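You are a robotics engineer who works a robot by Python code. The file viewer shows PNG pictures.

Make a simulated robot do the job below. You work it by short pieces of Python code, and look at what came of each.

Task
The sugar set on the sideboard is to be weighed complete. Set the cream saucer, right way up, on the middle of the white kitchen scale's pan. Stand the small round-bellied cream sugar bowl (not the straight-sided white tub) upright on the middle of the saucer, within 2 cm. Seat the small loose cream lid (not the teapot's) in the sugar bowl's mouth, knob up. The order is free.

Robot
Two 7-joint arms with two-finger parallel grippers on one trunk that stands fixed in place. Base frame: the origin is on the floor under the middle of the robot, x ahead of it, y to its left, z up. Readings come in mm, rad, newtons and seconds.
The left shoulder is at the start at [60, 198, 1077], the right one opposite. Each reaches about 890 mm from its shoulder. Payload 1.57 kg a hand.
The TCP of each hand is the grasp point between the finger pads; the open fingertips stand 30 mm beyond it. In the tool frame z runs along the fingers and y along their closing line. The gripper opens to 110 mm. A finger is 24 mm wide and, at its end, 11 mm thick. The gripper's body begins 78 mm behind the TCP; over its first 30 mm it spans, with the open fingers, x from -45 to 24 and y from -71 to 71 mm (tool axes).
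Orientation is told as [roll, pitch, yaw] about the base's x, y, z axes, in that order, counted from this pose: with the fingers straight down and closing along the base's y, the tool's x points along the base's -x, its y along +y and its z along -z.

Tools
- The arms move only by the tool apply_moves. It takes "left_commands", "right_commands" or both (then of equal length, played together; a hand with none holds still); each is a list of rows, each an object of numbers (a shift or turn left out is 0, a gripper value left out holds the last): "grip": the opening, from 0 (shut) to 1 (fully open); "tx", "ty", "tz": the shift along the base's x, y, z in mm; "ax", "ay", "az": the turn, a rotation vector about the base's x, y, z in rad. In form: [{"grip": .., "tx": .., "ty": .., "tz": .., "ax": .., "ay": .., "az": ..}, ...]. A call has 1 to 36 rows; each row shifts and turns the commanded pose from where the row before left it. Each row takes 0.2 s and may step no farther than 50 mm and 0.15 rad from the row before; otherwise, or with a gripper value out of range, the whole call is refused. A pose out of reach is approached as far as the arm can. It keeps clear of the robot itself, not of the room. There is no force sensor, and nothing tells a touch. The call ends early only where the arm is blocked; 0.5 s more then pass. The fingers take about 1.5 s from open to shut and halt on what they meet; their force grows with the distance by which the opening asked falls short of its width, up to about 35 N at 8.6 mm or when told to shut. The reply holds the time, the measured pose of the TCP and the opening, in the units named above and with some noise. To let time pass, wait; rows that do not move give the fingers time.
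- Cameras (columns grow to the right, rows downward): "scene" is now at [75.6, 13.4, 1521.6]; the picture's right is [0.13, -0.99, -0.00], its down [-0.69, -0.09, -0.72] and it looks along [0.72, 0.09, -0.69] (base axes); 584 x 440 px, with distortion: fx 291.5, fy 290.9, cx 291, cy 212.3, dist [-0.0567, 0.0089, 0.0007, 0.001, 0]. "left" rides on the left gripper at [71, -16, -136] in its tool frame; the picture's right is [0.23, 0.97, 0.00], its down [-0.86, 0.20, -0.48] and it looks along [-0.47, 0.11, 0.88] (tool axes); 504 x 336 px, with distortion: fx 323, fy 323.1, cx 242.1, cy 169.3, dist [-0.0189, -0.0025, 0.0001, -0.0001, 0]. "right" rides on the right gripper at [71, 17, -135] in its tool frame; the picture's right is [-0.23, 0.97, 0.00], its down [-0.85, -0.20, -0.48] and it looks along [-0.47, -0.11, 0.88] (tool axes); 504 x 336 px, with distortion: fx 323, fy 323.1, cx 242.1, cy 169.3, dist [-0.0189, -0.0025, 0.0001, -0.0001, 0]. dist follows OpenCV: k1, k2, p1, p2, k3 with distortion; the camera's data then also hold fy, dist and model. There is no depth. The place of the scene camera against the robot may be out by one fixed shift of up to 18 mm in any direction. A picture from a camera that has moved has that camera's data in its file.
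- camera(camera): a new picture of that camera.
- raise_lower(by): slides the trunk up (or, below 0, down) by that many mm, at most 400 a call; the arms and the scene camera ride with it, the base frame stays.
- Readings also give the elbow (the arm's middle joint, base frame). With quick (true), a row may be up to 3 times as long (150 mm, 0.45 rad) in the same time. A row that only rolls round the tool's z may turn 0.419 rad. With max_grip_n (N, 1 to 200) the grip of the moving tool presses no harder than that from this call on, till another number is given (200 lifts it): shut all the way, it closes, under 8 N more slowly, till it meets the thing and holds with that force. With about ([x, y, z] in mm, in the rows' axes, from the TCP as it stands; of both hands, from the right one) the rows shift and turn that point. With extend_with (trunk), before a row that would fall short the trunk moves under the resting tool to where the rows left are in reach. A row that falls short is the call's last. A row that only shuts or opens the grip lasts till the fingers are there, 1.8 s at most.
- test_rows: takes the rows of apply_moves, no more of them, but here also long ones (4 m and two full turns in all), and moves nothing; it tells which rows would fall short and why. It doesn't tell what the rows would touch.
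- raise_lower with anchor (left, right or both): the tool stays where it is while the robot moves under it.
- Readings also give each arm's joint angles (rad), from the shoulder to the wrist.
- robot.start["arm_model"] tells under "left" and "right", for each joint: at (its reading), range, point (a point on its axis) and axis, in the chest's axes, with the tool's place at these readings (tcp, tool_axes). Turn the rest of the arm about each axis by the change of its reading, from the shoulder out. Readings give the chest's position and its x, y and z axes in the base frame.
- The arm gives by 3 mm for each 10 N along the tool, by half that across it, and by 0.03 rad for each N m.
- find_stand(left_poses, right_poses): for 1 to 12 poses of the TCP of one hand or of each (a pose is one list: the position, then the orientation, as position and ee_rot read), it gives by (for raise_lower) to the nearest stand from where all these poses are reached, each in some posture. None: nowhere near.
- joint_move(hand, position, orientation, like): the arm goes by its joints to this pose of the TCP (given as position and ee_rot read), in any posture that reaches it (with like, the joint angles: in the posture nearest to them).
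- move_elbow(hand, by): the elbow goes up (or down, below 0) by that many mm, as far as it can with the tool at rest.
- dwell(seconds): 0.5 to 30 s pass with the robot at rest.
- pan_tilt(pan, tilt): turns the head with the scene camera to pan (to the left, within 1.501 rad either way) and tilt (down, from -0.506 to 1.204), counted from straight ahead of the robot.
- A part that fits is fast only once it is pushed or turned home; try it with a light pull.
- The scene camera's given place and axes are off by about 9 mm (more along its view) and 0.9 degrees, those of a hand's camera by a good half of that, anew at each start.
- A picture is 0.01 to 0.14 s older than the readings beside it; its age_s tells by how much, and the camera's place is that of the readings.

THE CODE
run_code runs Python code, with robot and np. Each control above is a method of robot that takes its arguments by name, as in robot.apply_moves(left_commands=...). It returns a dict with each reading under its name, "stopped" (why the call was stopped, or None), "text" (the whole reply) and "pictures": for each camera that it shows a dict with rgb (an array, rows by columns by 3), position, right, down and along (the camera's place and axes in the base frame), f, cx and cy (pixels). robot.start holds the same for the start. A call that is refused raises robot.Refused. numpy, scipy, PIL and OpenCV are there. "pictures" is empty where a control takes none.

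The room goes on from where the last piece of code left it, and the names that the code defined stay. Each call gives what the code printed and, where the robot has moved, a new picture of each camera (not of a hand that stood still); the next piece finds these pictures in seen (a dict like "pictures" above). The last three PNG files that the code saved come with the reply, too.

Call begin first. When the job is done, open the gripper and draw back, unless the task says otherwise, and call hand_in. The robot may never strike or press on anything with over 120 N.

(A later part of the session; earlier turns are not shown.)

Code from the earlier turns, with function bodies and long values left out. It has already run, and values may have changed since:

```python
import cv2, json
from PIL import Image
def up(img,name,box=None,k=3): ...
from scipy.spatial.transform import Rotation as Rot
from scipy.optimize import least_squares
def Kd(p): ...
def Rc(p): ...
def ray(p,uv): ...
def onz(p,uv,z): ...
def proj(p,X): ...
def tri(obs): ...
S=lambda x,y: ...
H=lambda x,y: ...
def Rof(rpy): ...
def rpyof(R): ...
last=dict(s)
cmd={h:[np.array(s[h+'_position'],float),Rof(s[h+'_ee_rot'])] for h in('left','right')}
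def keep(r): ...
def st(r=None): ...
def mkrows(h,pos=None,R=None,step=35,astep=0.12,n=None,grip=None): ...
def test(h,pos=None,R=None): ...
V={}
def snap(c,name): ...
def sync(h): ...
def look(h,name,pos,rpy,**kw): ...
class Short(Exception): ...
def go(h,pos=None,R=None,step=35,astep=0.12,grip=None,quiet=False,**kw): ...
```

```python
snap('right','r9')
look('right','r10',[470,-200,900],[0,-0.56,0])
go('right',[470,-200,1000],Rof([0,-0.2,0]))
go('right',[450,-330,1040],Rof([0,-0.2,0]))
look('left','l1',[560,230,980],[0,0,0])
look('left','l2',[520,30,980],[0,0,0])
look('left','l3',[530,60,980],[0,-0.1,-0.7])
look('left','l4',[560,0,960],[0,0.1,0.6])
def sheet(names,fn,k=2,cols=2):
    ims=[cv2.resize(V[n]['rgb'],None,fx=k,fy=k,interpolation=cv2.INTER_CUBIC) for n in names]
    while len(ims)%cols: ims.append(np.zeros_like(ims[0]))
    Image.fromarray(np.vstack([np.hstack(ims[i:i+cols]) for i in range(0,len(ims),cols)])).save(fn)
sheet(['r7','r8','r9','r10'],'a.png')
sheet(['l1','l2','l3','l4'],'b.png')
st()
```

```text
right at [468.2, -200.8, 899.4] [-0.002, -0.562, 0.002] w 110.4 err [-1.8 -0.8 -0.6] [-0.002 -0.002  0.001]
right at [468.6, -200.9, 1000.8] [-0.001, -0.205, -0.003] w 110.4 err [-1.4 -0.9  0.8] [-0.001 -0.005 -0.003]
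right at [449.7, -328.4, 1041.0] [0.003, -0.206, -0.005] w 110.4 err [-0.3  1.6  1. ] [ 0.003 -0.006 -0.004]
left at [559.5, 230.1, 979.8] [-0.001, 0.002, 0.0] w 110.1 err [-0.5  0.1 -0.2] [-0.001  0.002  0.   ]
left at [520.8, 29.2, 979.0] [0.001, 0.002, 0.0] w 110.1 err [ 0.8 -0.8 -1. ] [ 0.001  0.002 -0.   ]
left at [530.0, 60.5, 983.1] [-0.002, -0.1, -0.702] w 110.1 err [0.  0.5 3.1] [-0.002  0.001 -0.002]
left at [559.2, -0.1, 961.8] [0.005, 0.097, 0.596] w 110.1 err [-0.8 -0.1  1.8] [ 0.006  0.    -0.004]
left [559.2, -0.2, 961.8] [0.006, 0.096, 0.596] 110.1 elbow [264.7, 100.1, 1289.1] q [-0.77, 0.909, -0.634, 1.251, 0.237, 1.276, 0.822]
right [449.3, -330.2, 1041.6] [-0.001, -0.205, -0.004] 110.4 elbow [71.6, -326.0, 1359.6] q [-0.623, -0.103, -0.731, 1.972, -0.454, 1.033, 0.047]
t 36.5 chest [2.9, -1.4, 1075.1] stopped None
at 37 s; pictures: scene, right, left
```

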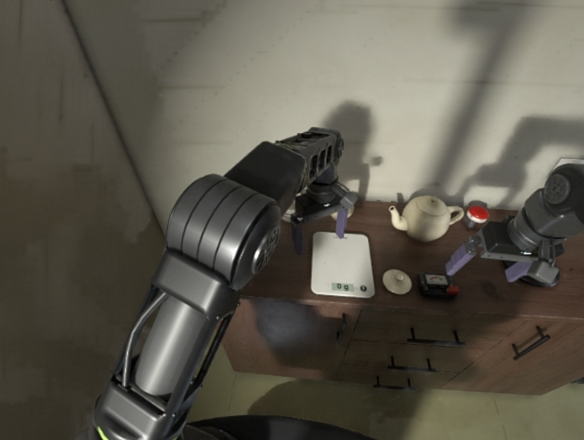

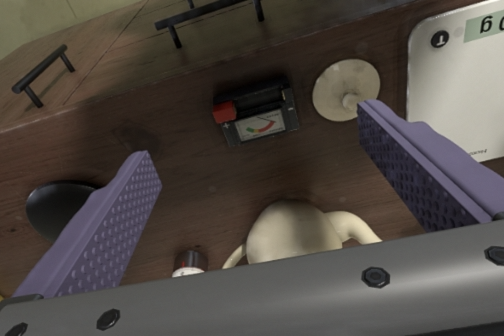

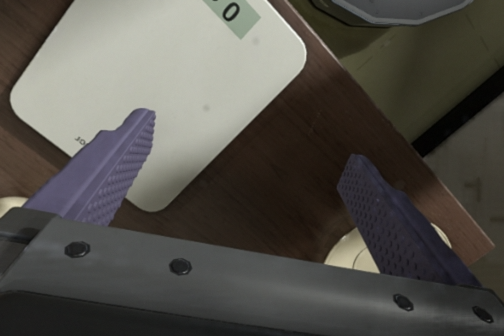

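View /workdir/runs/start0/a.png

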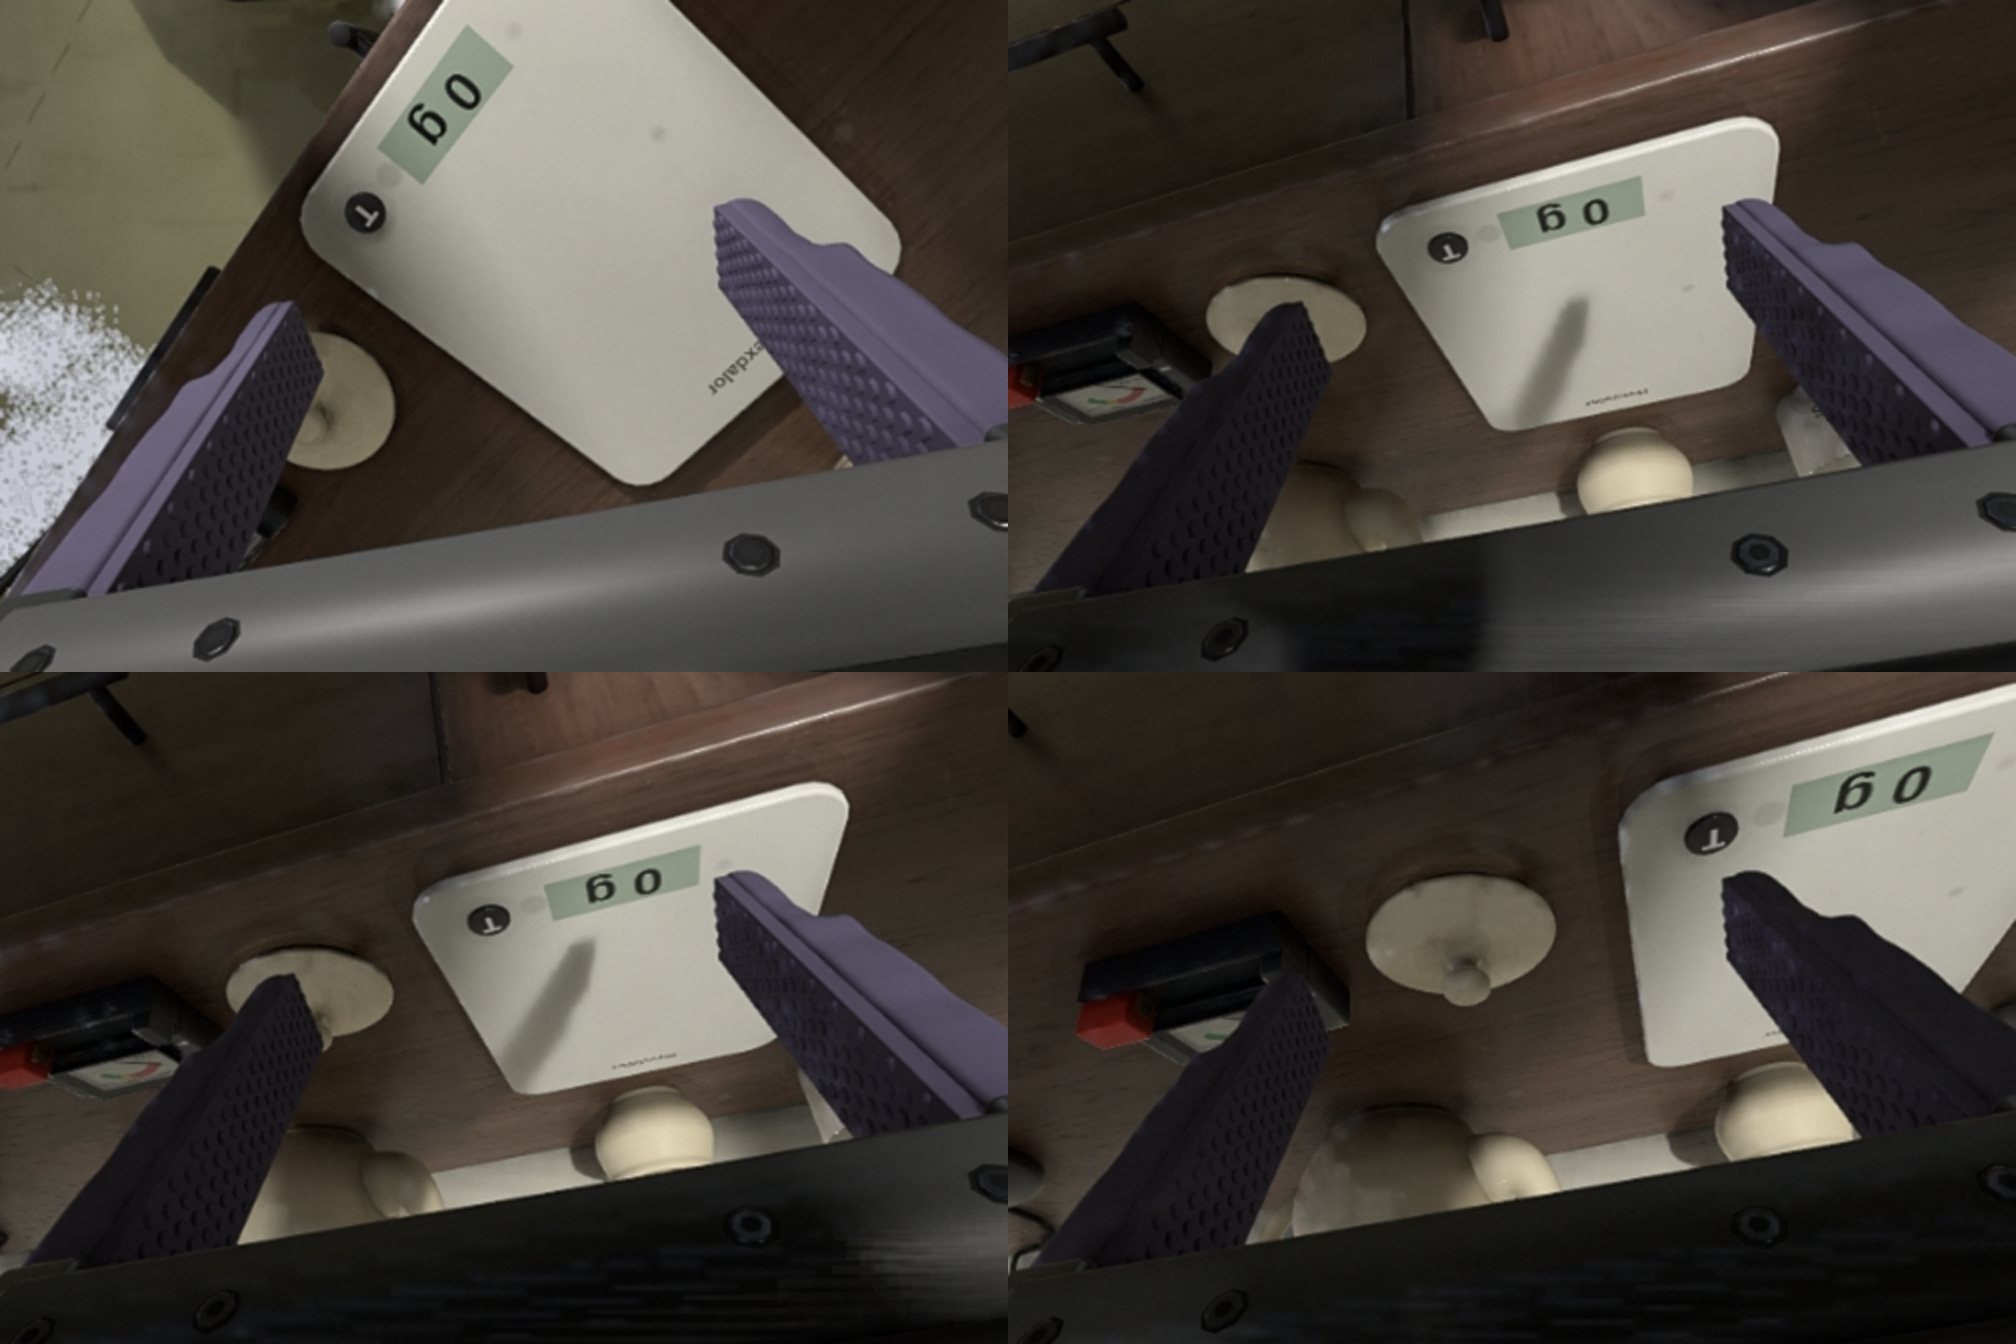

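View /workdir/runs/start0/b.png

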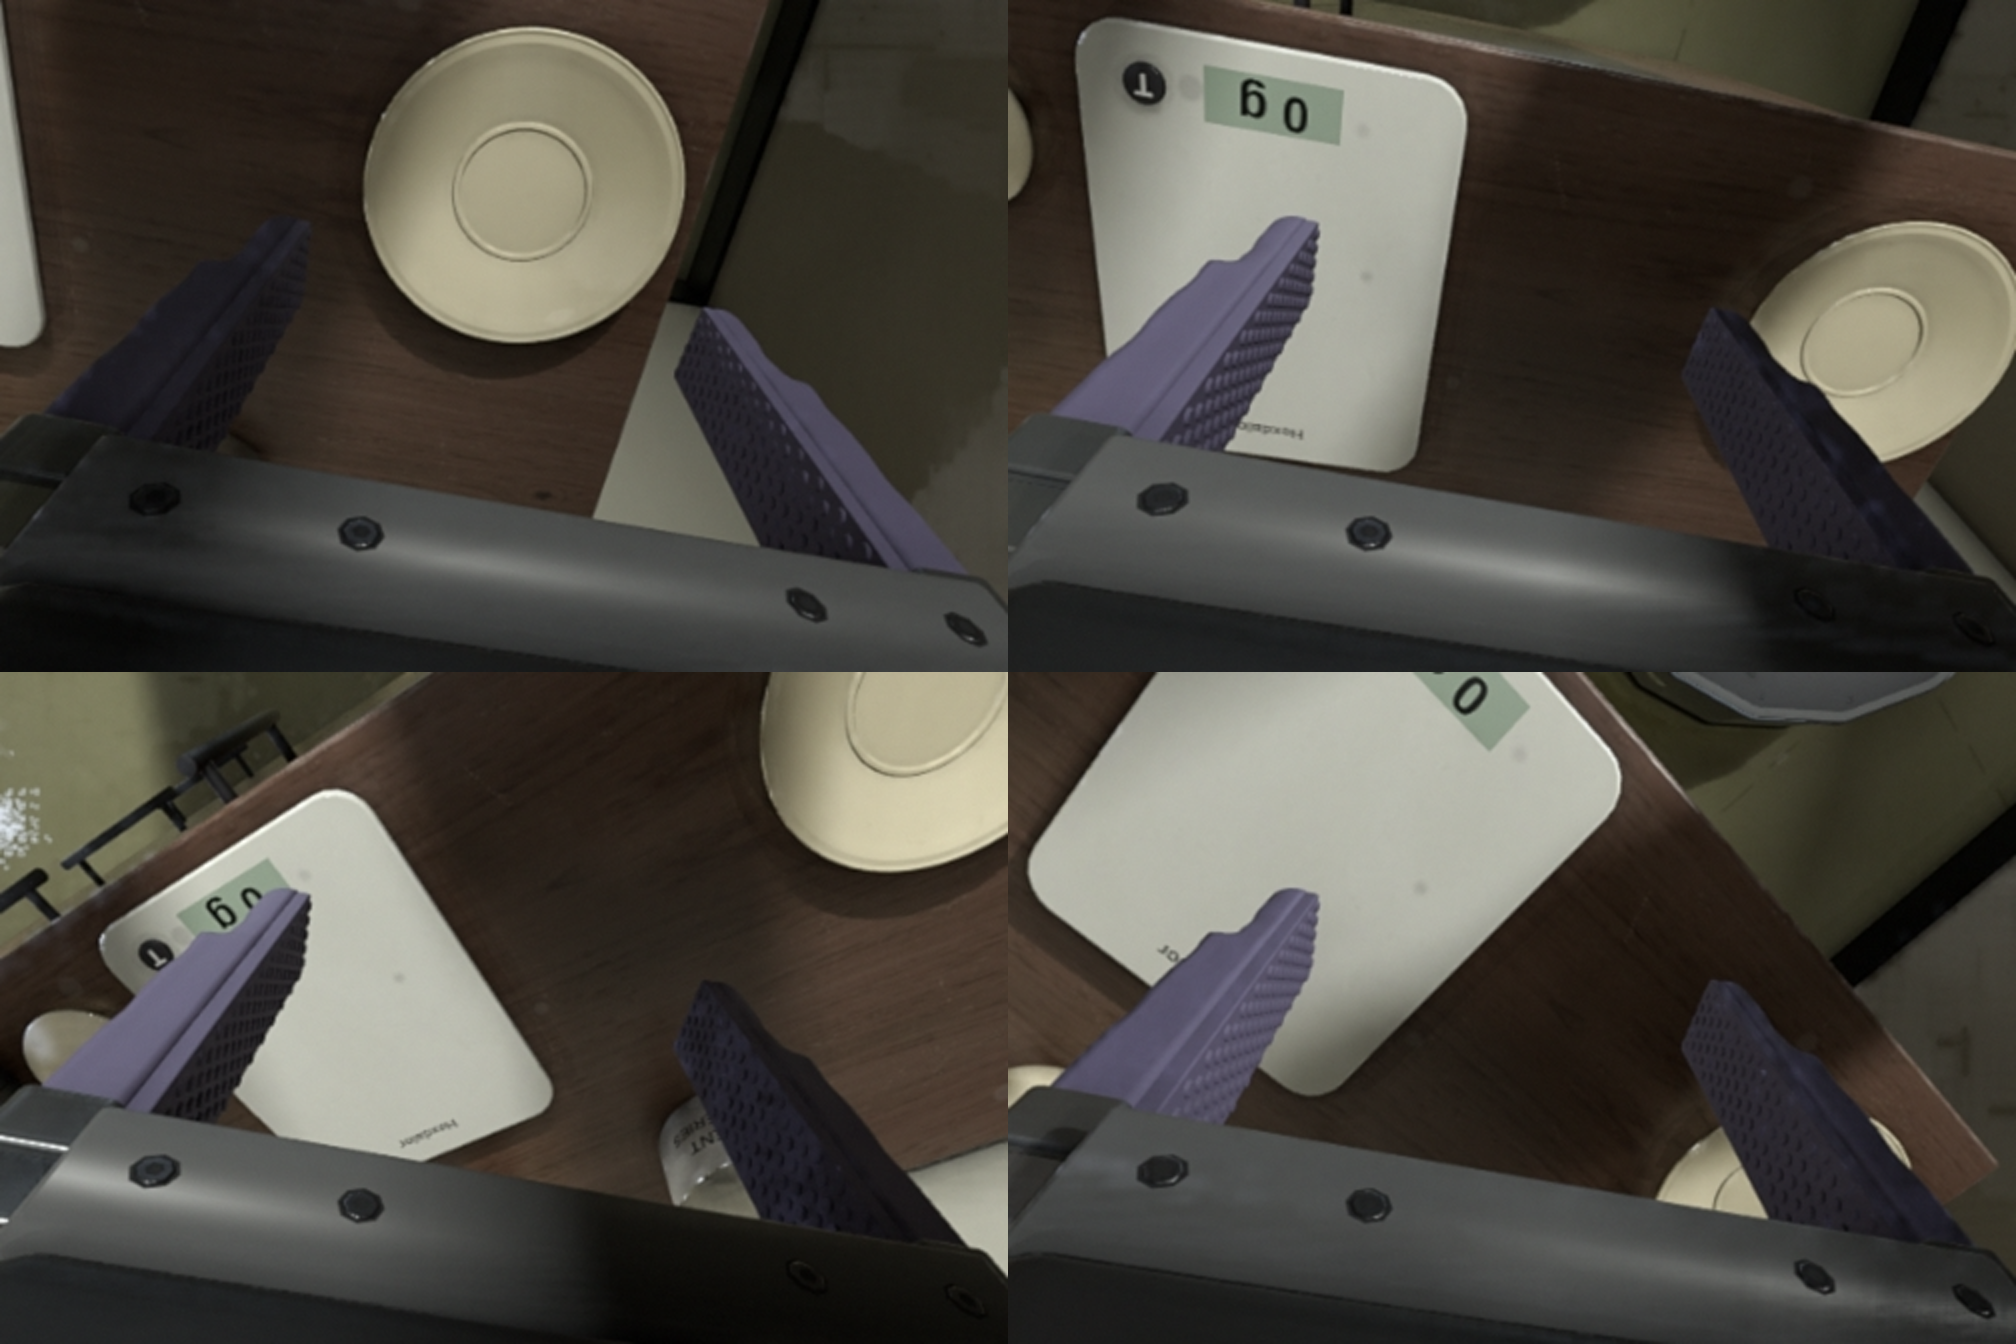

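```python
look('left','l5',[470,-20,930],[0,-0.45,0])
look('left','l6',[470,250,920],[0,-0.5,0])
look('left','l7',[560,340,950],[-0.6,0,0])
test('left',[580,430,900],Rof([-1.05,0,0]))
st()
sheet(['l5','l6','l7'],'a.png')
```

```text
left at [466.8, -19.9, 932.4] [0.002, -0.449, -0.005] w 110.1 err [-3.2  0.1  2.4] [ 0.002  0.001 -0.004]
left at [468.1, 251.3, 923.4] [0.002, -0.498, -0.002] w 110.1 err [-1.9  1.3  3.4] [ 0.002  0.002 -0.001]
left at [559.3, 339.7, 950.8] [-0.597, 0.002, -0.002] w 110.1 err [-0.7 -0.3  0.8] [ 0.003  0.002 -0.002]
left hand would fall short: row 1 (row 1: joint 6 at its end (1 is at the shoulder); short by 102.0 mm and 0.436 rad; no clear posture reaches the last pose from here; it does with the tool turned by [0.367, -0.192, 0.314] rad about the base axes; with extend_with the robot looks for a place from which the rows are in reach)
left [559.2, 339.4, 950.4] [-0.594, 0.001, 0.0] 110.1 elbow [254.1, 366.9, 1250.6] q [0.49, 0.665, 0.084, 1.173, 0.175, 1.41, -0.459]
right [449.0, -328.0, 1041.5] [-0.001, -0.206, -0.003] 110.4 elbow [71.7, -327.7, 1359.4] q [-0.623, -0.101, -0.731, 1.972, -0.454, 1.031, 0.047]
t 46.0 chest [0.7, 0.8, 1076.6] stopped None
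at 46 s; pictures: scene, left
```

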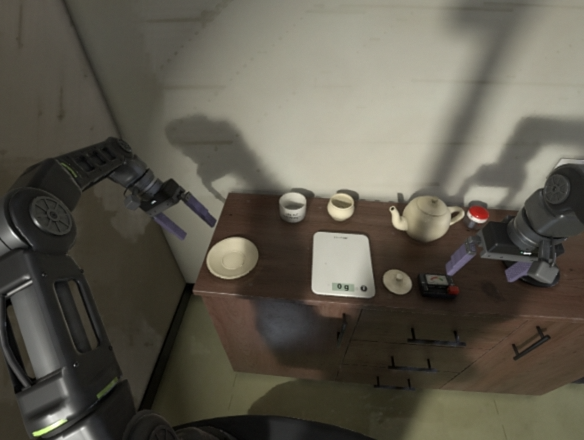

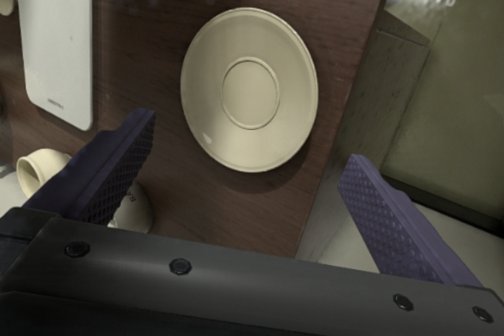

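View /workdir/runs/start0/a.png

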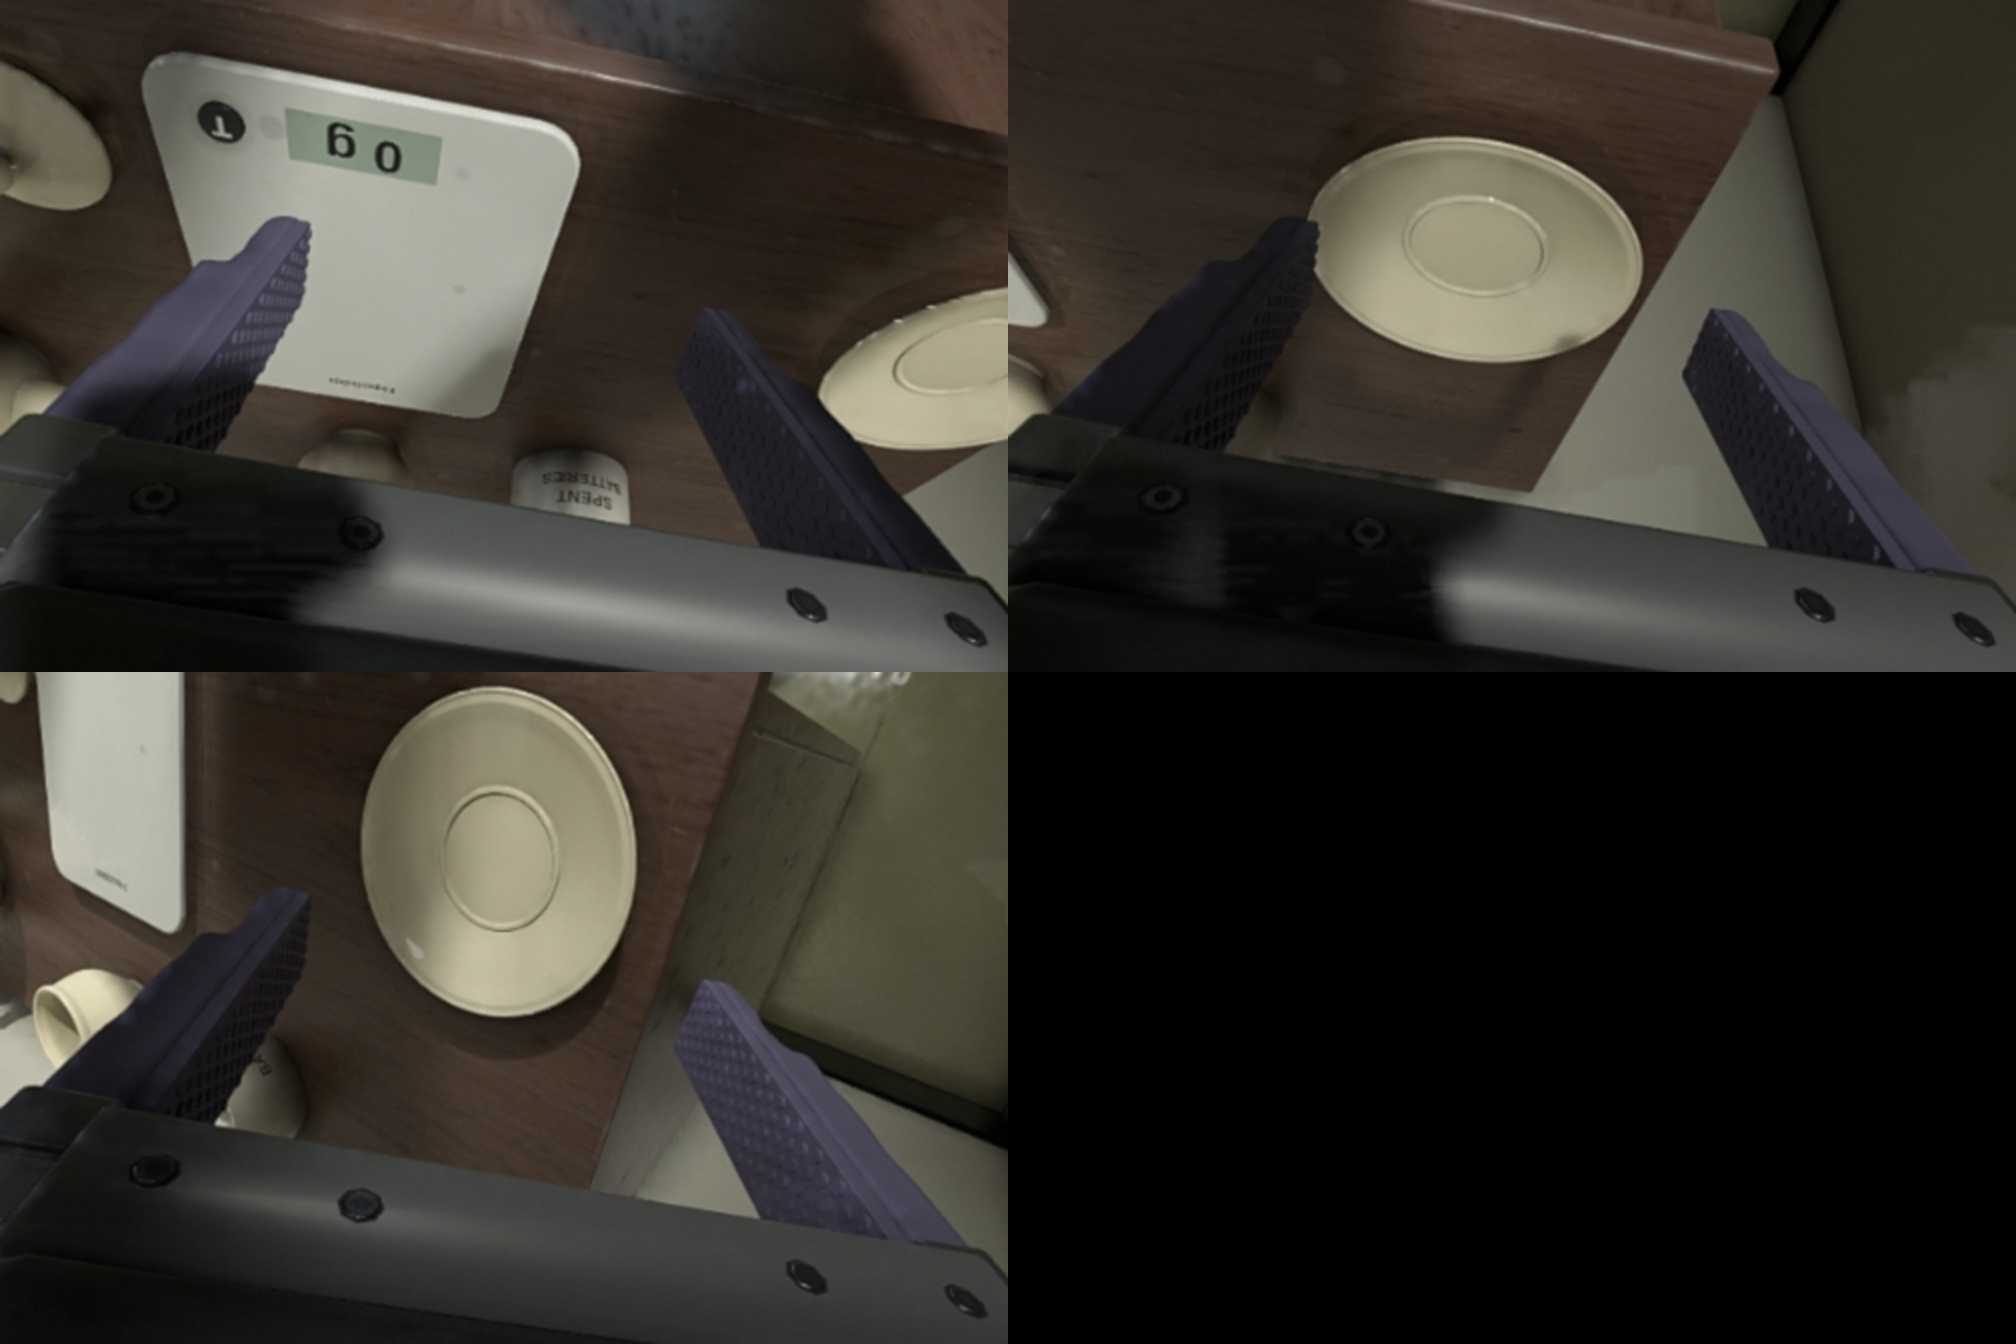

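```python
def cv(d,k,off=(0,0)): return {n:((x-off[0]+.5)/k-.5,(y-off[1]+.5)/k-.5) for n,(x,y) in d.items()}
OBS={
'r0':cv(dict(A=(689,372),B=(793,345),C=(800,381),D=(698,408),T=(651,401),sp1=(848,463),t2=(1192,239),t3=(527,409)),2.5),
'r2':cv(dict(A=(820,31),C=(989,49),D=(830,96),T=(758,85),sp1=(1045,197),sp2=(1014,17),t1=(1153,294),t3=(569,118),t4=(625,577)),2.5),
'r3':cv(dict(t1=(823,27),t4=(327,351),t5=(792,368),H=(657,189),r=(575,210)),2.5),
'r4':cv(dict(t4=(226,302),t5=(771,341),H=(587,76),r=(496,103)),2.5),
'r5':cv(dict(A=(541,204),B=(701,157),C=(715,220),D=(561,264),T=(487,254),sp1=(791,350),sp2=(736,190),t3=(317,272),t4=(444,667),H=(767,549),r=(694,565)),2.5),
'r6':cv(dict(A=(621,207),B=(761,263),C=(733,312),D=(597,261),T=(546,209),sp1=(700,435),sp2=(762,303),t4=(170,502)),2.5),
'r7':cv(dict(A=(378,150),B=(468,25),C=(514,66),D=(423,185),T=(365,212),sp1=(658,134),sp2=(514,30),t1=(843,131)),2),
'r8':cv(dict(A=(1497,213),B=(1642,177),C=(1644,214),D=(1510,250),T=(1447,247),sp1=(1688,288),sp2=(1667,195)),2,(1008,0)),
'r9':cv(dict(A=(544,885),B=(700,846),C=(699,884),D=(555,921),T=(489,919),sp2=(724,863)),2,(0,672)),
'r10':cv(dict(A=(1792,787),B=(1995,733),C=(1970,786),D=(1784,837),T=(1711,833),sp1=(1957,891)),2,(1008,672)),
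'l0':cv(dict(B=(87,37),C=(91,90),sp1=(141,224),sp2=(111,75),t2=(563,133),kn=(678,577)),2.5),
'l1':cv(dict(t1=(79,245),kn=(543,495)),2),
'l2':cv(dict(A=(1204,65),B=(1344,90),C=(1340,145),D=(1204,121),T=(1143,82),sp1=(1366,276),sp2=(1363,130),t1=(1452,384),t2=(1801,187)),2,(1008,0)),
'l3':cv(dict(A=(176,915),B=(269,858),sp1=(399,977),sp2=(304,875),t1=(543,1008)),2,(0,672)),
'l4':cv(dict(B=(1530,707),C=(1492,751),sp1=(1420,887),sp2=(1519,753)),2,(1008,672)),
'l5':cv(dict(A=(285,108),B=(442,137),C=(437,185),D=(290,158),T=(221,121),sp1=(459,289),sp2=(462,173)),2),
'l6':cv(dict(t2=(1328,72)),2,(1008,0)),
'l7':cv(dict(sp1=(143,749)),2,(0,672)),
's1':{k:S(*v) for k,v in dict(A=(609,531),B=(695,536),C=(696,566),D=(609,562),T=(734,554),sp1=(582,454),kn=(203,260)).items()},
}
# scene picture: display corners as seen upright
OBS['s1']={k:S(*v) for k,v in dict(C=(609,531),D=(695,536),A=(696,566),B=(609,562),T=(734,554),sp1=(582,454),kn=(203,260)).items()}
CAL={c:np.zeros(6) for c in('left','right','scene')}
def corr(p,cal=None,dv=None):
    cal=CAL[p['cam']] if cal is None else cal
    if dv is not None: cal=cal+dv
    R=Rc(p); U,_,Vt=np.linalg.svd(R); R=U@Vt
    q=dict(p); q['position']=np.array(p['position'])+R@cal[:3]
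    R=R@Rot.from_rotvec(cal[3:]).as_matrix(); q['right'],q['down'],q['along']=R.T
    return q
names=sorted({n for o in OBS.values() for n in o}); views=list(OBS)
X0=np.array([tri([(V[v],OBS[v][n]) for v in views if n in OBS[v]])[0] for n in names])
cams=['left','right','scene']
def unpack(x): return x[:18].reshape(3,6),x[18:18+3*len(names)].reshape(-1,3),x[18+3*len(names):-2].reshape(-1,6),x[-2],x[-1]
def res(x,show=False):
    C,X,D,zp,zt=unpack(x); out=[]
    for i,v in enumerate(views):
        q=corr(V[v],C[cams.index(V[v]['cam'])],D[i]); ns=list(OBS[v])
        e=proj(q,X[[names.index(n) for n in ns]])-np.array([OBS[v][n] for n in ns])
        if show: print(v,np.abs(e).max().round(2),D[i][:3].round(1),D[i][3:].round(4))
        out.append((e/np.array([0.9 if n[0]=='t' else 0.4 for n in ns])[:,None]).ravel())
    out.append((C/np.array([[3,3,3,.007,.007,.007]]*2+[[9,9,9,.012,.012,.012]])).ravel())
    out.append((D/np.array([.5,.5,.5,.0015,.0015,.0015])).ravel())
    out.append(np.array([(X[i,2]-(zt if n[0]=='t' or n=='kn' else zp))/(0.3 if n!='T' else 2) for i,n in enumerate(names)]))
    return np.concatenate(out)
x0=np.r_[np.zeros(18),X0.ravel(),np.zeros(6*len(views)),828,810]
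sol=least_squares(res,x0,loss='soft_l1',x_scale='jac')
C,X,D,zp,zt=unpack(sol.x); res(sol.x,True)
print(C.round(4)); print({n:X[i].round(1).tolist() for i,n in enumerate(names)}); print(zp,zt,sol.cost)
cov=np.linalg.inv(sol.jac.T@sol.jac); sd=np.sqrt(np.diag(cov)); print(sd[:18].round(4),sd[-2:])
for i,c in enumerate(cams): CAL[c]=C[i].copy()
DV={v:D[i] for i,v in enumerate(views)}
def cam(n): return corr(V[n],None,DV.get(n))
```

```text
Traceback (most recent call last):
  File "code9", line 35, in <module>
    X0=np.array([tri([(V[v],OBS[v][n]) for v in views if n in OBS[v]])[0] for n in names])
                 ~~~^^^^^^^^^^^^^^^^^^^^^^^^^^^^^^^^^^^^^^^^^^^^^^^^^^
  File "code2", line 23, in tri
    v=ray(p,uv)[0];M=np.eye(3)-np.outer(v,v);A+=M;b+=M@p['position']
      ~~~^^^^^^
  File "code2", line 9, in ray
    v=np.c_[n,np.ones(len(n))]@Rc(p).T
                               ~~^^^
  File "code2", line 5, in Rc
    def Rc(p): return np.stack([p['right'],p['down'],p['along']],1)
                      ~~~~~~~~^^^^^^^^^^^^^^^^^^^^^^^^^^^^^^^^^^^^^
ValueError: setting an array element with a sequence. The requested array has an inhomogeneous shape after 1 dimensions. The detected shape was (3,) + inhomogeneous part.
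at 46 s; pictures: none, as the robot has not moved
```

```python
for n,p in V.items():
    if isinstance(p['right'],tuple):
        p['hand_right']=p['right']; p['hand_left']=p.pop('left'); p['right']=np.cross(p['down'],p['along'])
def snap(c,name):
    r=robot.camera(camera=c); p=dict(r['pictures'][c]); p['cam']=c
    for h in('left','right'): p['hand_'+h]=(np.array(last[h+'_position']),Rof(last[h+'_ee_rot']),last[h+'_width'])
    V[name]=p; return p
X0=np.array([tri([(V[v],OBS[v][n]) for v in views if n in OBS[v]])[0] for n in names])
cams=['left','right','scene']
def unpack(x): return x[:18].reshape(3,6),x[18:18+3*len(names)].reshape(-1,3),x[18+3*len(names):-2].reshape(-1,6),x[-2],x[-1]
def res(x,show=False):
    C,X,D,zp,zt=unpack(x); out=[]
    for i,v in enumerate(views):
        q=corr(V[v],C[cams.index(V[v]['cam'])],D[i]); ns=list(OBS[v])
        e=proj(q,X[[names.index(n) for n in ns]])-np.array([OBS[v][n] for n in ns])
        if show: print(v,np.abs(e).max().round(2),D[i][:3].round(1),D[i][3:].round(4))
        out.append((e/np.array([0.9 if n[0]=='t' else 0.4 for n in ns])[:,None]).ravel())
    out.append((C/np.array([[3,3,3,.007,.007,.007]]*2+[[9,9,9,.012,.012,.012]])).ravel())
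    out.append((D/np.array([.5,.5,.5,.0015,.0015,.0015])).ravel())
    out.append(np.array([(X[i,2]-(zt if n[0]=='t' or n=='kn' else zp))/(0.3 if n!='T' else 2) for i,n in enumerate(names)]))
    return np.concatenate(out)
x0=np.r_[np.zeros(18),X0.ravel(),np.zeros(6*len(views)),828,810]
sol=least_squares(res,x0,loss='soft_l1',x_scale='jac',max_nfev=40)
C,X,D,zp,zt=unpack(sol.x); res(sol.x,True)
np.set_printoptions(suppress=True,linewidth=160)
print(C.round(4)); print({n:X[i].round(1).tolist() for i,n in enumerate(names)}); print(zp,zt,sol.cost)
cov=np.linalg.inv(sol.jac.T@sol.jac); sd=np.sqrt(np.diag(cov)); print(sd[:18].round(4),sd[-2:])
for i,c in enumerate(cams): CAL[c]=C[i].copy()
DV={v:D[i] for i,v in enumerate(views)}
def cam(n): return corr(V[n],None,DV.get(n))
```

```text
r0 0.58 [-0.3 -0.2 -0. ] [ 0.001  -0.0016 -0.0002]
r2 0.44 [ 0.2 -0.1 -0.3] [0.0003 0.0013 0.0001]
r3 0.76 [-0.   0.2  0.1] [-0.0006 -0.      0.0002]
r4 0.5 [ 0.  -0.2 -0.2] [ 0.0008 -0.0001  0.0002]
r5 0.65 [ 0.7 -0.6  0. ] [ 0.0021  0.0021 -0.0003]
r6 0.47 [0.1 0.6 0.1] [-0.0013  0.0002  0.0004]
r7 0.6 [-0.2  0.6  0.1] [-0.0014 -0.0004  0.    ]
r8 0.65 [ 0.4 -0.3  0.1] [ 0.0007  0.0009 -0.0003]
r9 0.62 [-0.3  0.8  0. ] [-0.0013 -0.0007 -0.    ]
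r10 1.78 [-1.4 -0.4  0.1] [ 0.0002 -0.0022  0.    ]
l0 0.46 [-0.  -0.1 -0.2] [ 0.0002 -0.0004  0.0003]
l1 0.75 [ 0.1 -0.   0.1] [0.0001 0.0003 0.0003]
l2 0.94 [-0.3 -0.1  0.1] [ 0.0002 -0.0003 -0.0002]
l3 0.9 [ 0.3 -0.1  0.1] [0.0004 0.001  0.0005]
l4 1.15 [-0.3 -0.1 -0.1] [ 0.0002 -0.0005 -0.0005]
l5 0.34 [ 0.4  0.5 -0.1] [-0.001   0.0009 -0.0001]
l6 0.5 [-0.2 -0.  -0.1] [ 0.0001 -0.0004 -0.0001]
l7 0.04 [0. 0. 0.] [-0.0002  0.0001 -0.0001]
s1 0.47 [-0.  0.  0.] [-0.0002  0.     -0.0001]
[[-6.8675 -2.3943 -3.4414  0.0106  0.0088  0.0011]
 [-3.7383 -0.9291  6.4904  0.0059 -0.0129  0.0015]
 [-0.1244  0.9028  3.4654 -0.0193  0.0026 -0.0096]]
{'A': [499.0, -107.2, 818.0], 'B': [495.9, -47.3, 818.1], 'C': [519.0, -46.0, 818.1], 'D': [522.4, -105.9, 818.3], 'H': [684.6, -48.9, 818.0], 'T': [511.6, -132.0, 818.6], 'kn': [750.0, 308.9, 800.3], 'r': [685.6, -84.9, 818.0], 'sp1': [580.0, -25.4, 817.9], 'sp2': [510.4, -36.9, 817.9], 't1': [641.5, 30.3, 800.3], 't2': [491.3, 176.3, 800.3], 't3': [508.6, -206.3, 800.3], 't4': [744.2, -236.7, 800.3], 't5': [830.5, 6.2, 800.3]}
818.0441484736525 800.2924558685366 60.39176654603628
[1.3172 1.5372 1.2916 0.004  0.0033 0.0022 1.1695 1.3778 1.2187 0.0032 0.0031 0.0022 6.4721 8.1844 4.0264 0.0091 0.0068 0.006 ] [1.01576274 1.26291509]
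at 46 s; pictures: none, as the robot has not moved
```

```python
from scipy.ndimage import map_coordinates, gaussian_filter
def circ(c,r,n=90,R=np.eye(3)):
    a=np.linspace(0,2*np.pi,n,endpoint=False); return np.array(c)+np.c_[r*np.cos(a),r*np.sin(a),0*a]@R.T
def overlay(n,sets,k=3,box=None,fn=None):
    q=cam(n); im=cv2.resize(q['rgb'],None,fx=k,fy=k,interpolation=cv2.INTER_CUBIC).copy()
    cols=[(255,0,0),(0,255,0),(0,160,255),(255,0,255),(255,255,0),(0,255,255)]
    for i,Pts in enumerate(sets):
        for u in proj(q,Pts):
            if np.abs(u).max()<3000: cv2.circle(im,(int(round((u[0]+.5)*k-.5)),int(round((u[1]+.5)*k-.5))),1,cols[i%6],-1)
    if box: im=im[box[1]*k:box[3]*k,box[0]*k:box[2]*k]
    if fn: Image.fromarray(im).save(fn)
    return im
def fingers(n,h):
    p,R,w=V[n]['hand_'+h]; out=[]
    for sg in(-1,1):
        for x in(-12,12):
            out+= [[x,sg*w/2,z] for z in np.arange(-40,31,5)]
        out+=[[x,sg*w/2,30] for x in np.arange(-12,13,3)]+[[x,sg*(w/2+11),30] for x in np.arange(-12,13,3)]
    return p+np.array(out)@R.T
def edges(n,Pts,ctr,rng=5,sign=-1,thr=6):
    q=cam(n); g=gaussian_filter(q['rgb'].astype(float)[...,:2].mean(2),0.6); uv=proj(q,Pts); out=[]
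    t=np.roll(uv,-1,0)-np.roll(uv,1,0); nr=np.c_[t[:,1],-t[:,0]]; nr/=np.linalg.norm(nr,axis=1,keepdims=True)
    if np.mean(np.sum(nr*(uv-uv.mean(0)),1))<0: nr=-nr
    ss=np.arange(-rng,rng+.01,.25)
    for u,m in zip(uv,nr):
        L=u+ss[:,None]*m
        if L[:,0].min()<1 or L[:,1].min()<1 or L[:,0].max()>g.shape[1]-2 or L[:,1].max()>g.shape[0]-2: continue
        v=map_coordinates(g,[L[:,1],L[:,0]],order=3,prefilter=False); d=sign*np.gradient(v,ss); j=d.argmax()
        if d[j]>thr and 0<j<len(ss)-1: out.append(L[j])
    return np.array(out)
def fitcirc(ns,x,rngs=(10,5,2.5),sign=-1,thr=8):
    x=np.array(x,float)
    for rg in rngs:
        E={n:edges(n,circ(x[:3],x[3]),x[:3],rg,sign,thr) for n in ns}; E={n:e for n,e in E.items() if len(e)>3}
        Q={n:cam(n) for n in E}; RY={n:ray(Q[n],E[n]) for n in E}
        def f(x,per=False):
            o=[]
            for n in E:
                o0=Q[n]['position']; Pp=o0+RY[n]*((x[2]-o0[2])/RY[n][:,2])[:,None]
                o.append(np.linalg.norm(Pp[:,:2]-x[:2],axis=1)-x[3])
            return o if per else np.concatenate(o)
        x=least_squares(f,x,loss='cauchy',f_scale=0.7).x
    print(x.round(1),{n:(len(e),np.median(np.abs(e)).round(2)) for n,e in zip(E,f(x,True))})
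    return x
print(tri([(cam('l1'),(522/2,190/2)),(cam('l6'),((1475-1008)/2,246/2)),(cam('l7'),(500/2,(859-672)/2)),(cam('l2'),((1862-1008)/2,341/2)),(cam('l0'),H(659,298))]))
c=tri([(cam('l1'),(522/2,190/2)),(cam('l6'),((1475-1008)/2,246/2)),(cam('l7'),(500/2,(859-672)/2))])[0]
sau=fitcirc(['l0','l1','l2','l3','l6','l7','l5'],[c[0],c[1],c[2]+12,75])
a=overlay('l1',[fingers('l1','left'),circ(sau[:3],sau[3])],fn='a.png')
a=overlay('r2',[fingers('r2','right')],fn='b.png')
a=overlay('l6',[circ(sau[:3],sau[3]),circ(c,32)],fn='c.png')
```

```text
(array([562.4, 245.8, 804.3]), [[0.2, 0.6], [-0.3, -0.2], [-0.4, -0.4], [-0.5, 0.2], [0.6, -0.3]])
[563.2 245.4 820.1  74.9] {'l0': (90, np.float64(0.32)), 'l1': (90, np.float64(0.23)), 'l2': (49, np.float64(0.29)), 'l3': (34, np.float64(0.01)), 'l6': (84, np.float64(0.55)), 'l7': (90, np.float64(0.26)), 'l5': (42, np.float64(0.53))}
at 46 s; pictures: a.png, b.png, c.png
```

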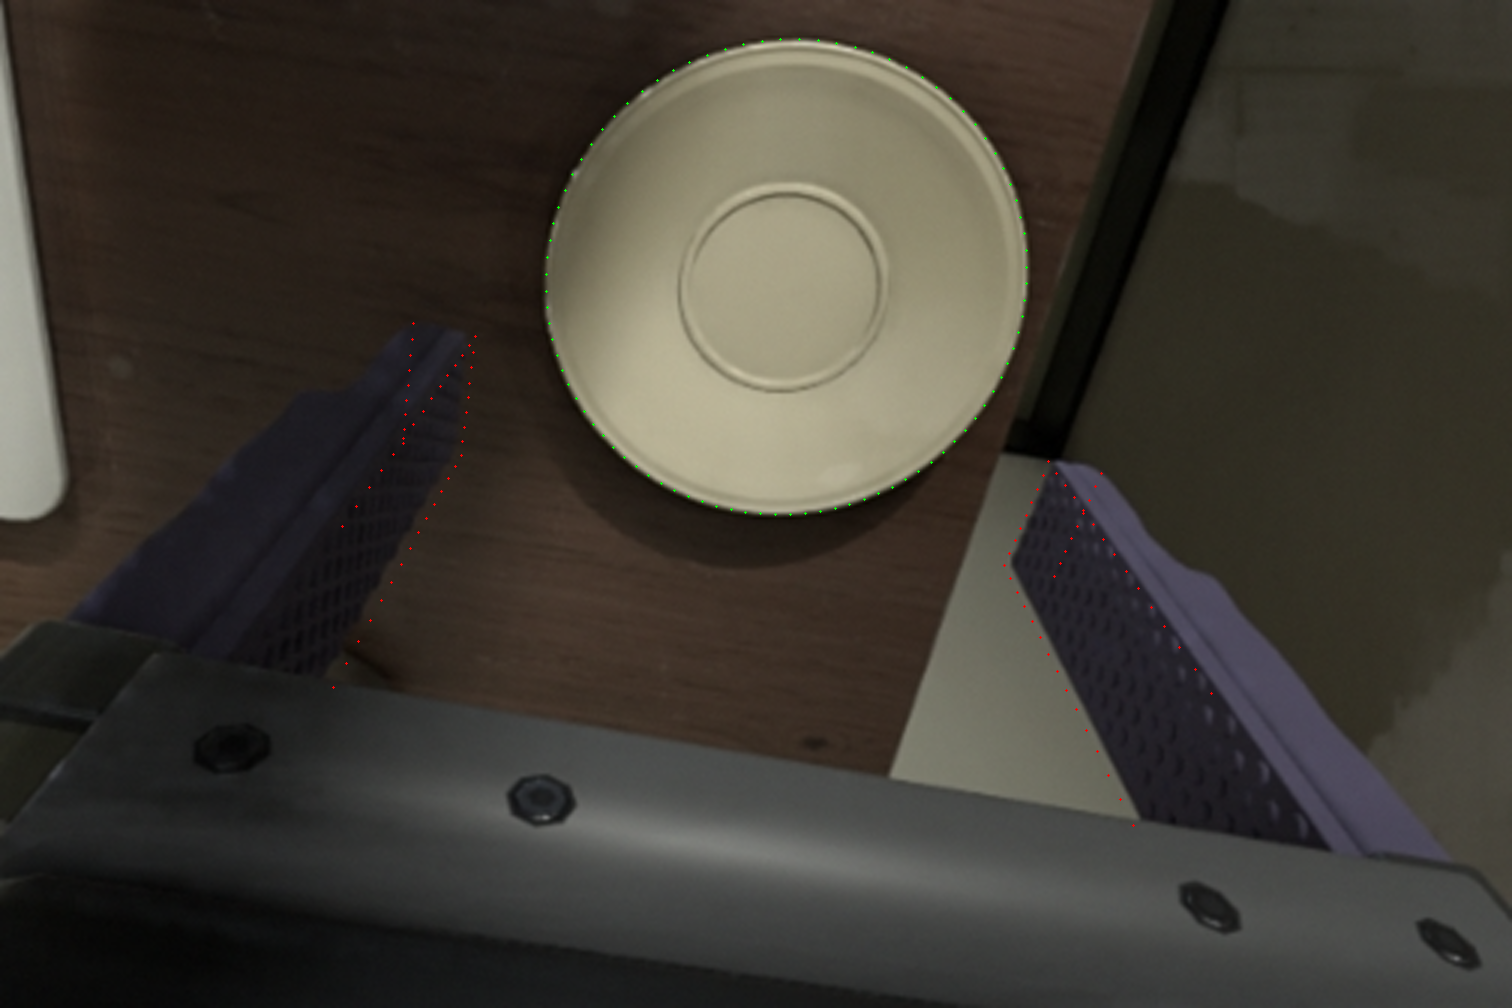

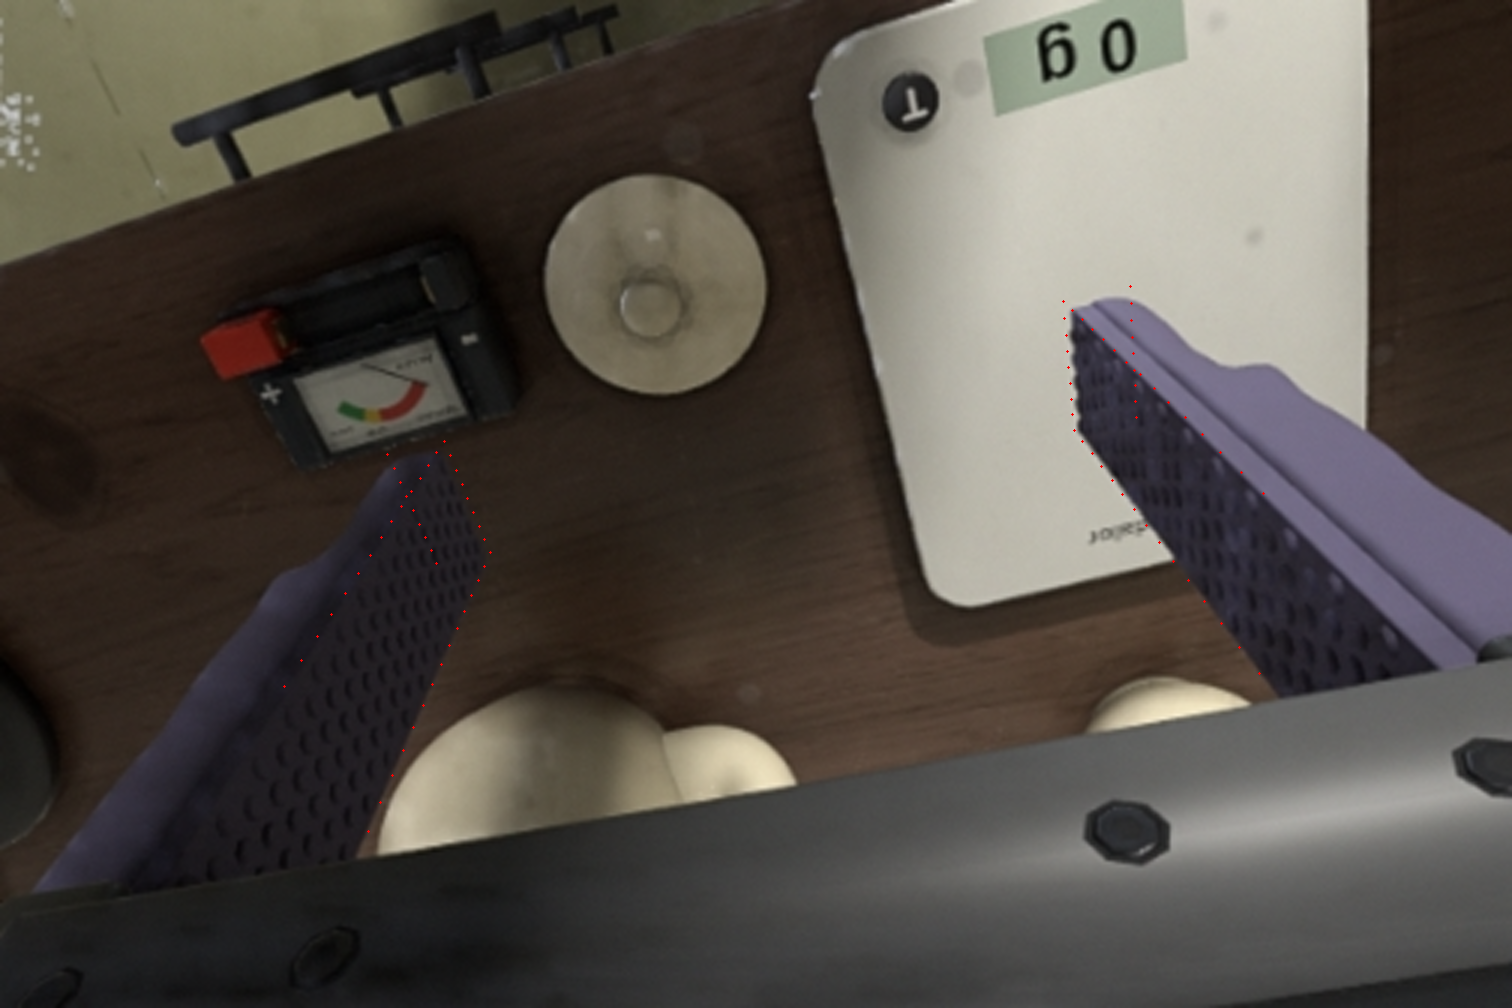

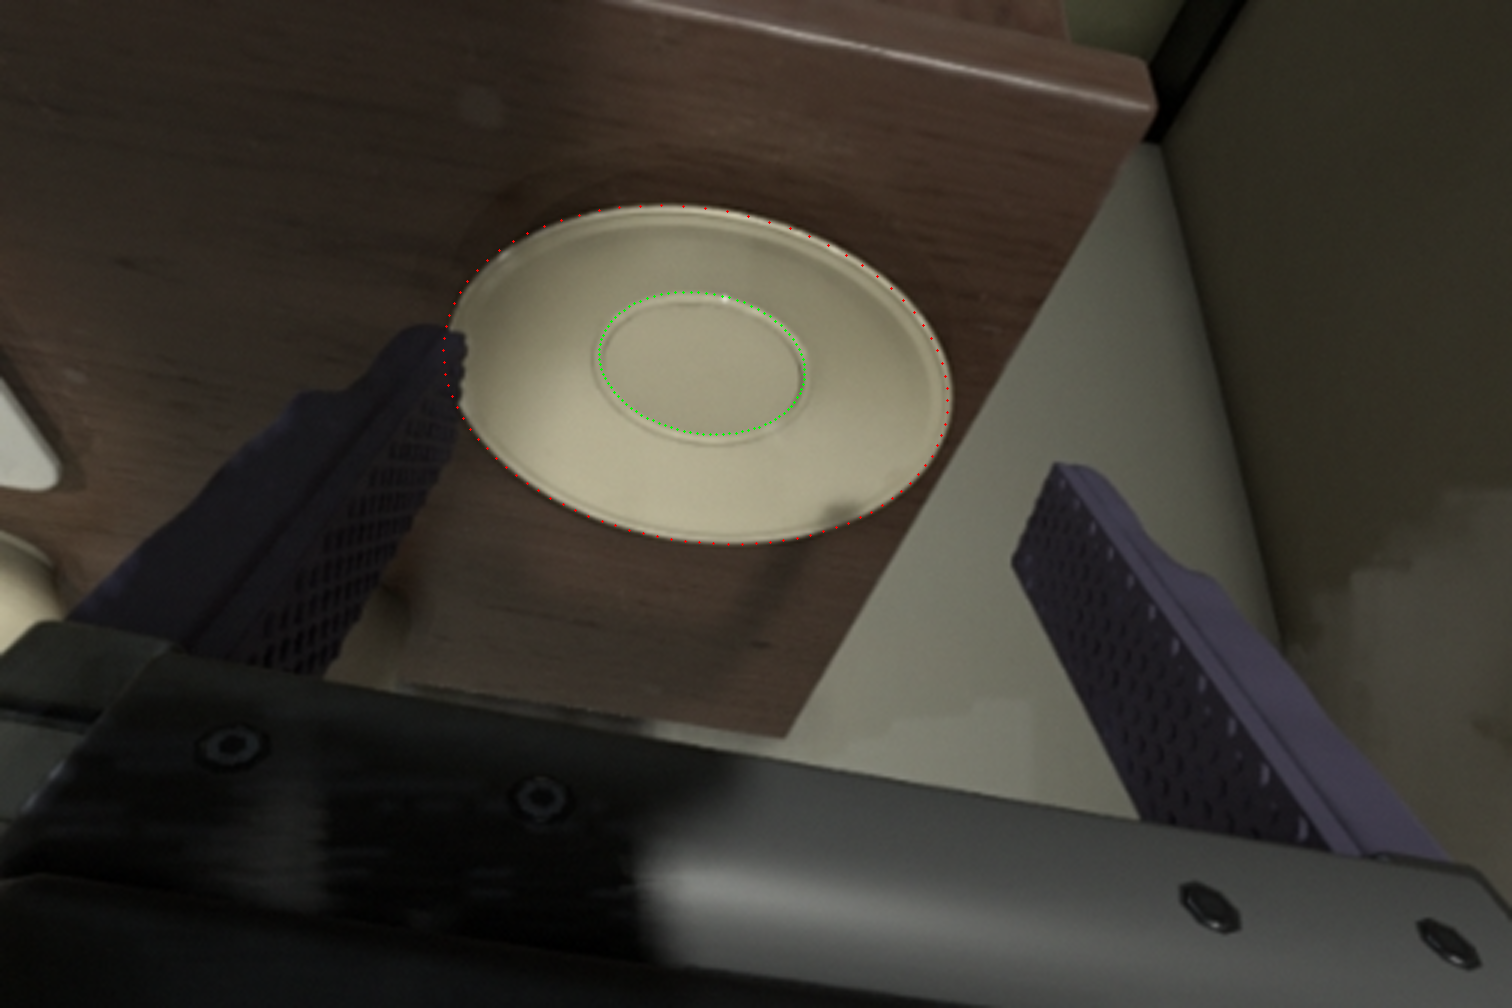

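```python
def ortho(n,z,x0,x1,y0,y1,k=4):
    q=cam(n); xs=np.arange(x1,x0,-1/k); ys=np.arange(y1,y0,-1/k)
    XX,YY=np.meshgrid(xs,ys,indexing='ij'); uv=proj(q,np.c_[XX.ravel(),YY.ravel(),np.full(XX.size,z)]).reshape(*XX.shape,2).astype(np.float32)
    return cv2.remap(q['rgb'],uv[...,0],uv[...,1],cv2.INTER_CUBIC)
# pan outline
for n in('r5','r6','l2','l5'):
    q=cam(n); g=q['rgb'].astype(float).mean(2); m=(g>85).astype(np.uint8)
    u=proj(q,[590,-60 if n[0]=='r' else -20,818])[0].astype(int); nl,lab=cv2.connectedComponents(m); mm=(lab==lab[u[1],u[0]]).astype(np.uint8)
    cs=max(cv2.findContours(mm,cv2.RETR_EXTERNAL,cv2.CHAIN_APPROX_NONE)[0],key=len).reshape(-1,2)
    W=onz(q,cs,818)[:,:2].astype(np.float32); print(n,cv2.minAreaRect(W))
print('table corner',onz(cam('l6'),(1156/3,106/3),800),onz(cam('l0'),H(876,121),800),'back',onz(cam('l6'),(787/3,737/3),800))
print('left edge',onz(cam('l1'),[(890/3,775/3),(1003/3,455/3)],800))
print('front edge',onz(cam('r5'),[H(500,118),H(870,8)],800))
print('back edge',onz(cam('r4'),[H(400,526),H(800,428)],800))
c=tri([(cam('r3'),H(683,442)),(cam('r4'),H(632,400)),(cam('s1'),S(644,205))]);print('mouth',c)
c=tri([(cam('r2'),H(541,256)),(cam('r6'),H(247,213)),(cam('r10'),((1466-1008)/2,(985-672)/2))]);print('knob',c)
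lid=fitcirc(['r0','r1','r2','r6','r10','r7','r8','r9'],[c[0][0],c[0][1],810,36],rngs=(6,4,2.5),thr=5)
a=overlay('r10',[circ(lid[:3],lid[3])],k=6,box=(150,80,310,190))
b=overlay('r2',[circ(lid[:3],lid[3])],k=6,box=(140,40,300,150))
Image.fromarray(np.hstack([a[::-1,::-1],b[::-1,::-1]])).save('a.png')
Image.fromarray(ortho('r5',818,460,720,-170,30)).save('b.png')
```

```text
r5 ((593.766845703125, -72.14788055419922), (221.12680053710938, 170.04432678222656), 3.075453042984009)
r6 ((650.0809936523438, -75.79450225830078), (334.1557312011719, 182.91192626953125), 3.20576810836792)
l2 ((635.15478515625, 9.22125244140625), (406.78082275390625, 308.2925109863281), 88.90653991699219)
l5 ((593.8035888671875, -81.85179901123047), (224.62640380859375, 188.5542449951172), 2.801266670227051)
table corner [447.68250381 329.81937601 800.        ] [448.94376156 328.424684   800.        ] back [858.68993771 352.24297463 800.        ]
left edge [[761.07461775 346.83209034 800.        ]
 [604.91404004 339.67825826 800.        ]]
front edge [[ 469.154306   -115.36559568  800.        ]
 [ 464.64652357   19.51013808  800.        ]]
back edge [[ 901.14553183 -215.62040437  800.        ]
 [ 888.99844589   15.23510979  800.        ]]
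mouth (array([798.5, -60.6, 867.6]), [[0.6, 0.9], [-0.3, 0.4], [-0.0, 0.5]])
knob (array([ 553.4, -227.9,  831.1]), [[0.1, -0.1], [-0.4, 0.1], [0.2, -0.1]])
[ 553.  -227.7  809.8   39.3] {'r0': (90, np.float64(0.4)), 'r1': (90, np.float64(0.77)), 'r2': (90, np.float64(0.26)), 'r6': (90, np.float64(0.27)), 'r10': (82, np.float64(0.39)), 'r7': (54, np.float64(0.31)), 'r8': (73, np.float64(0.27)), 'r9': (70, np.float64(0.45))}
at 46 s; pictures: a.png, b.png
```

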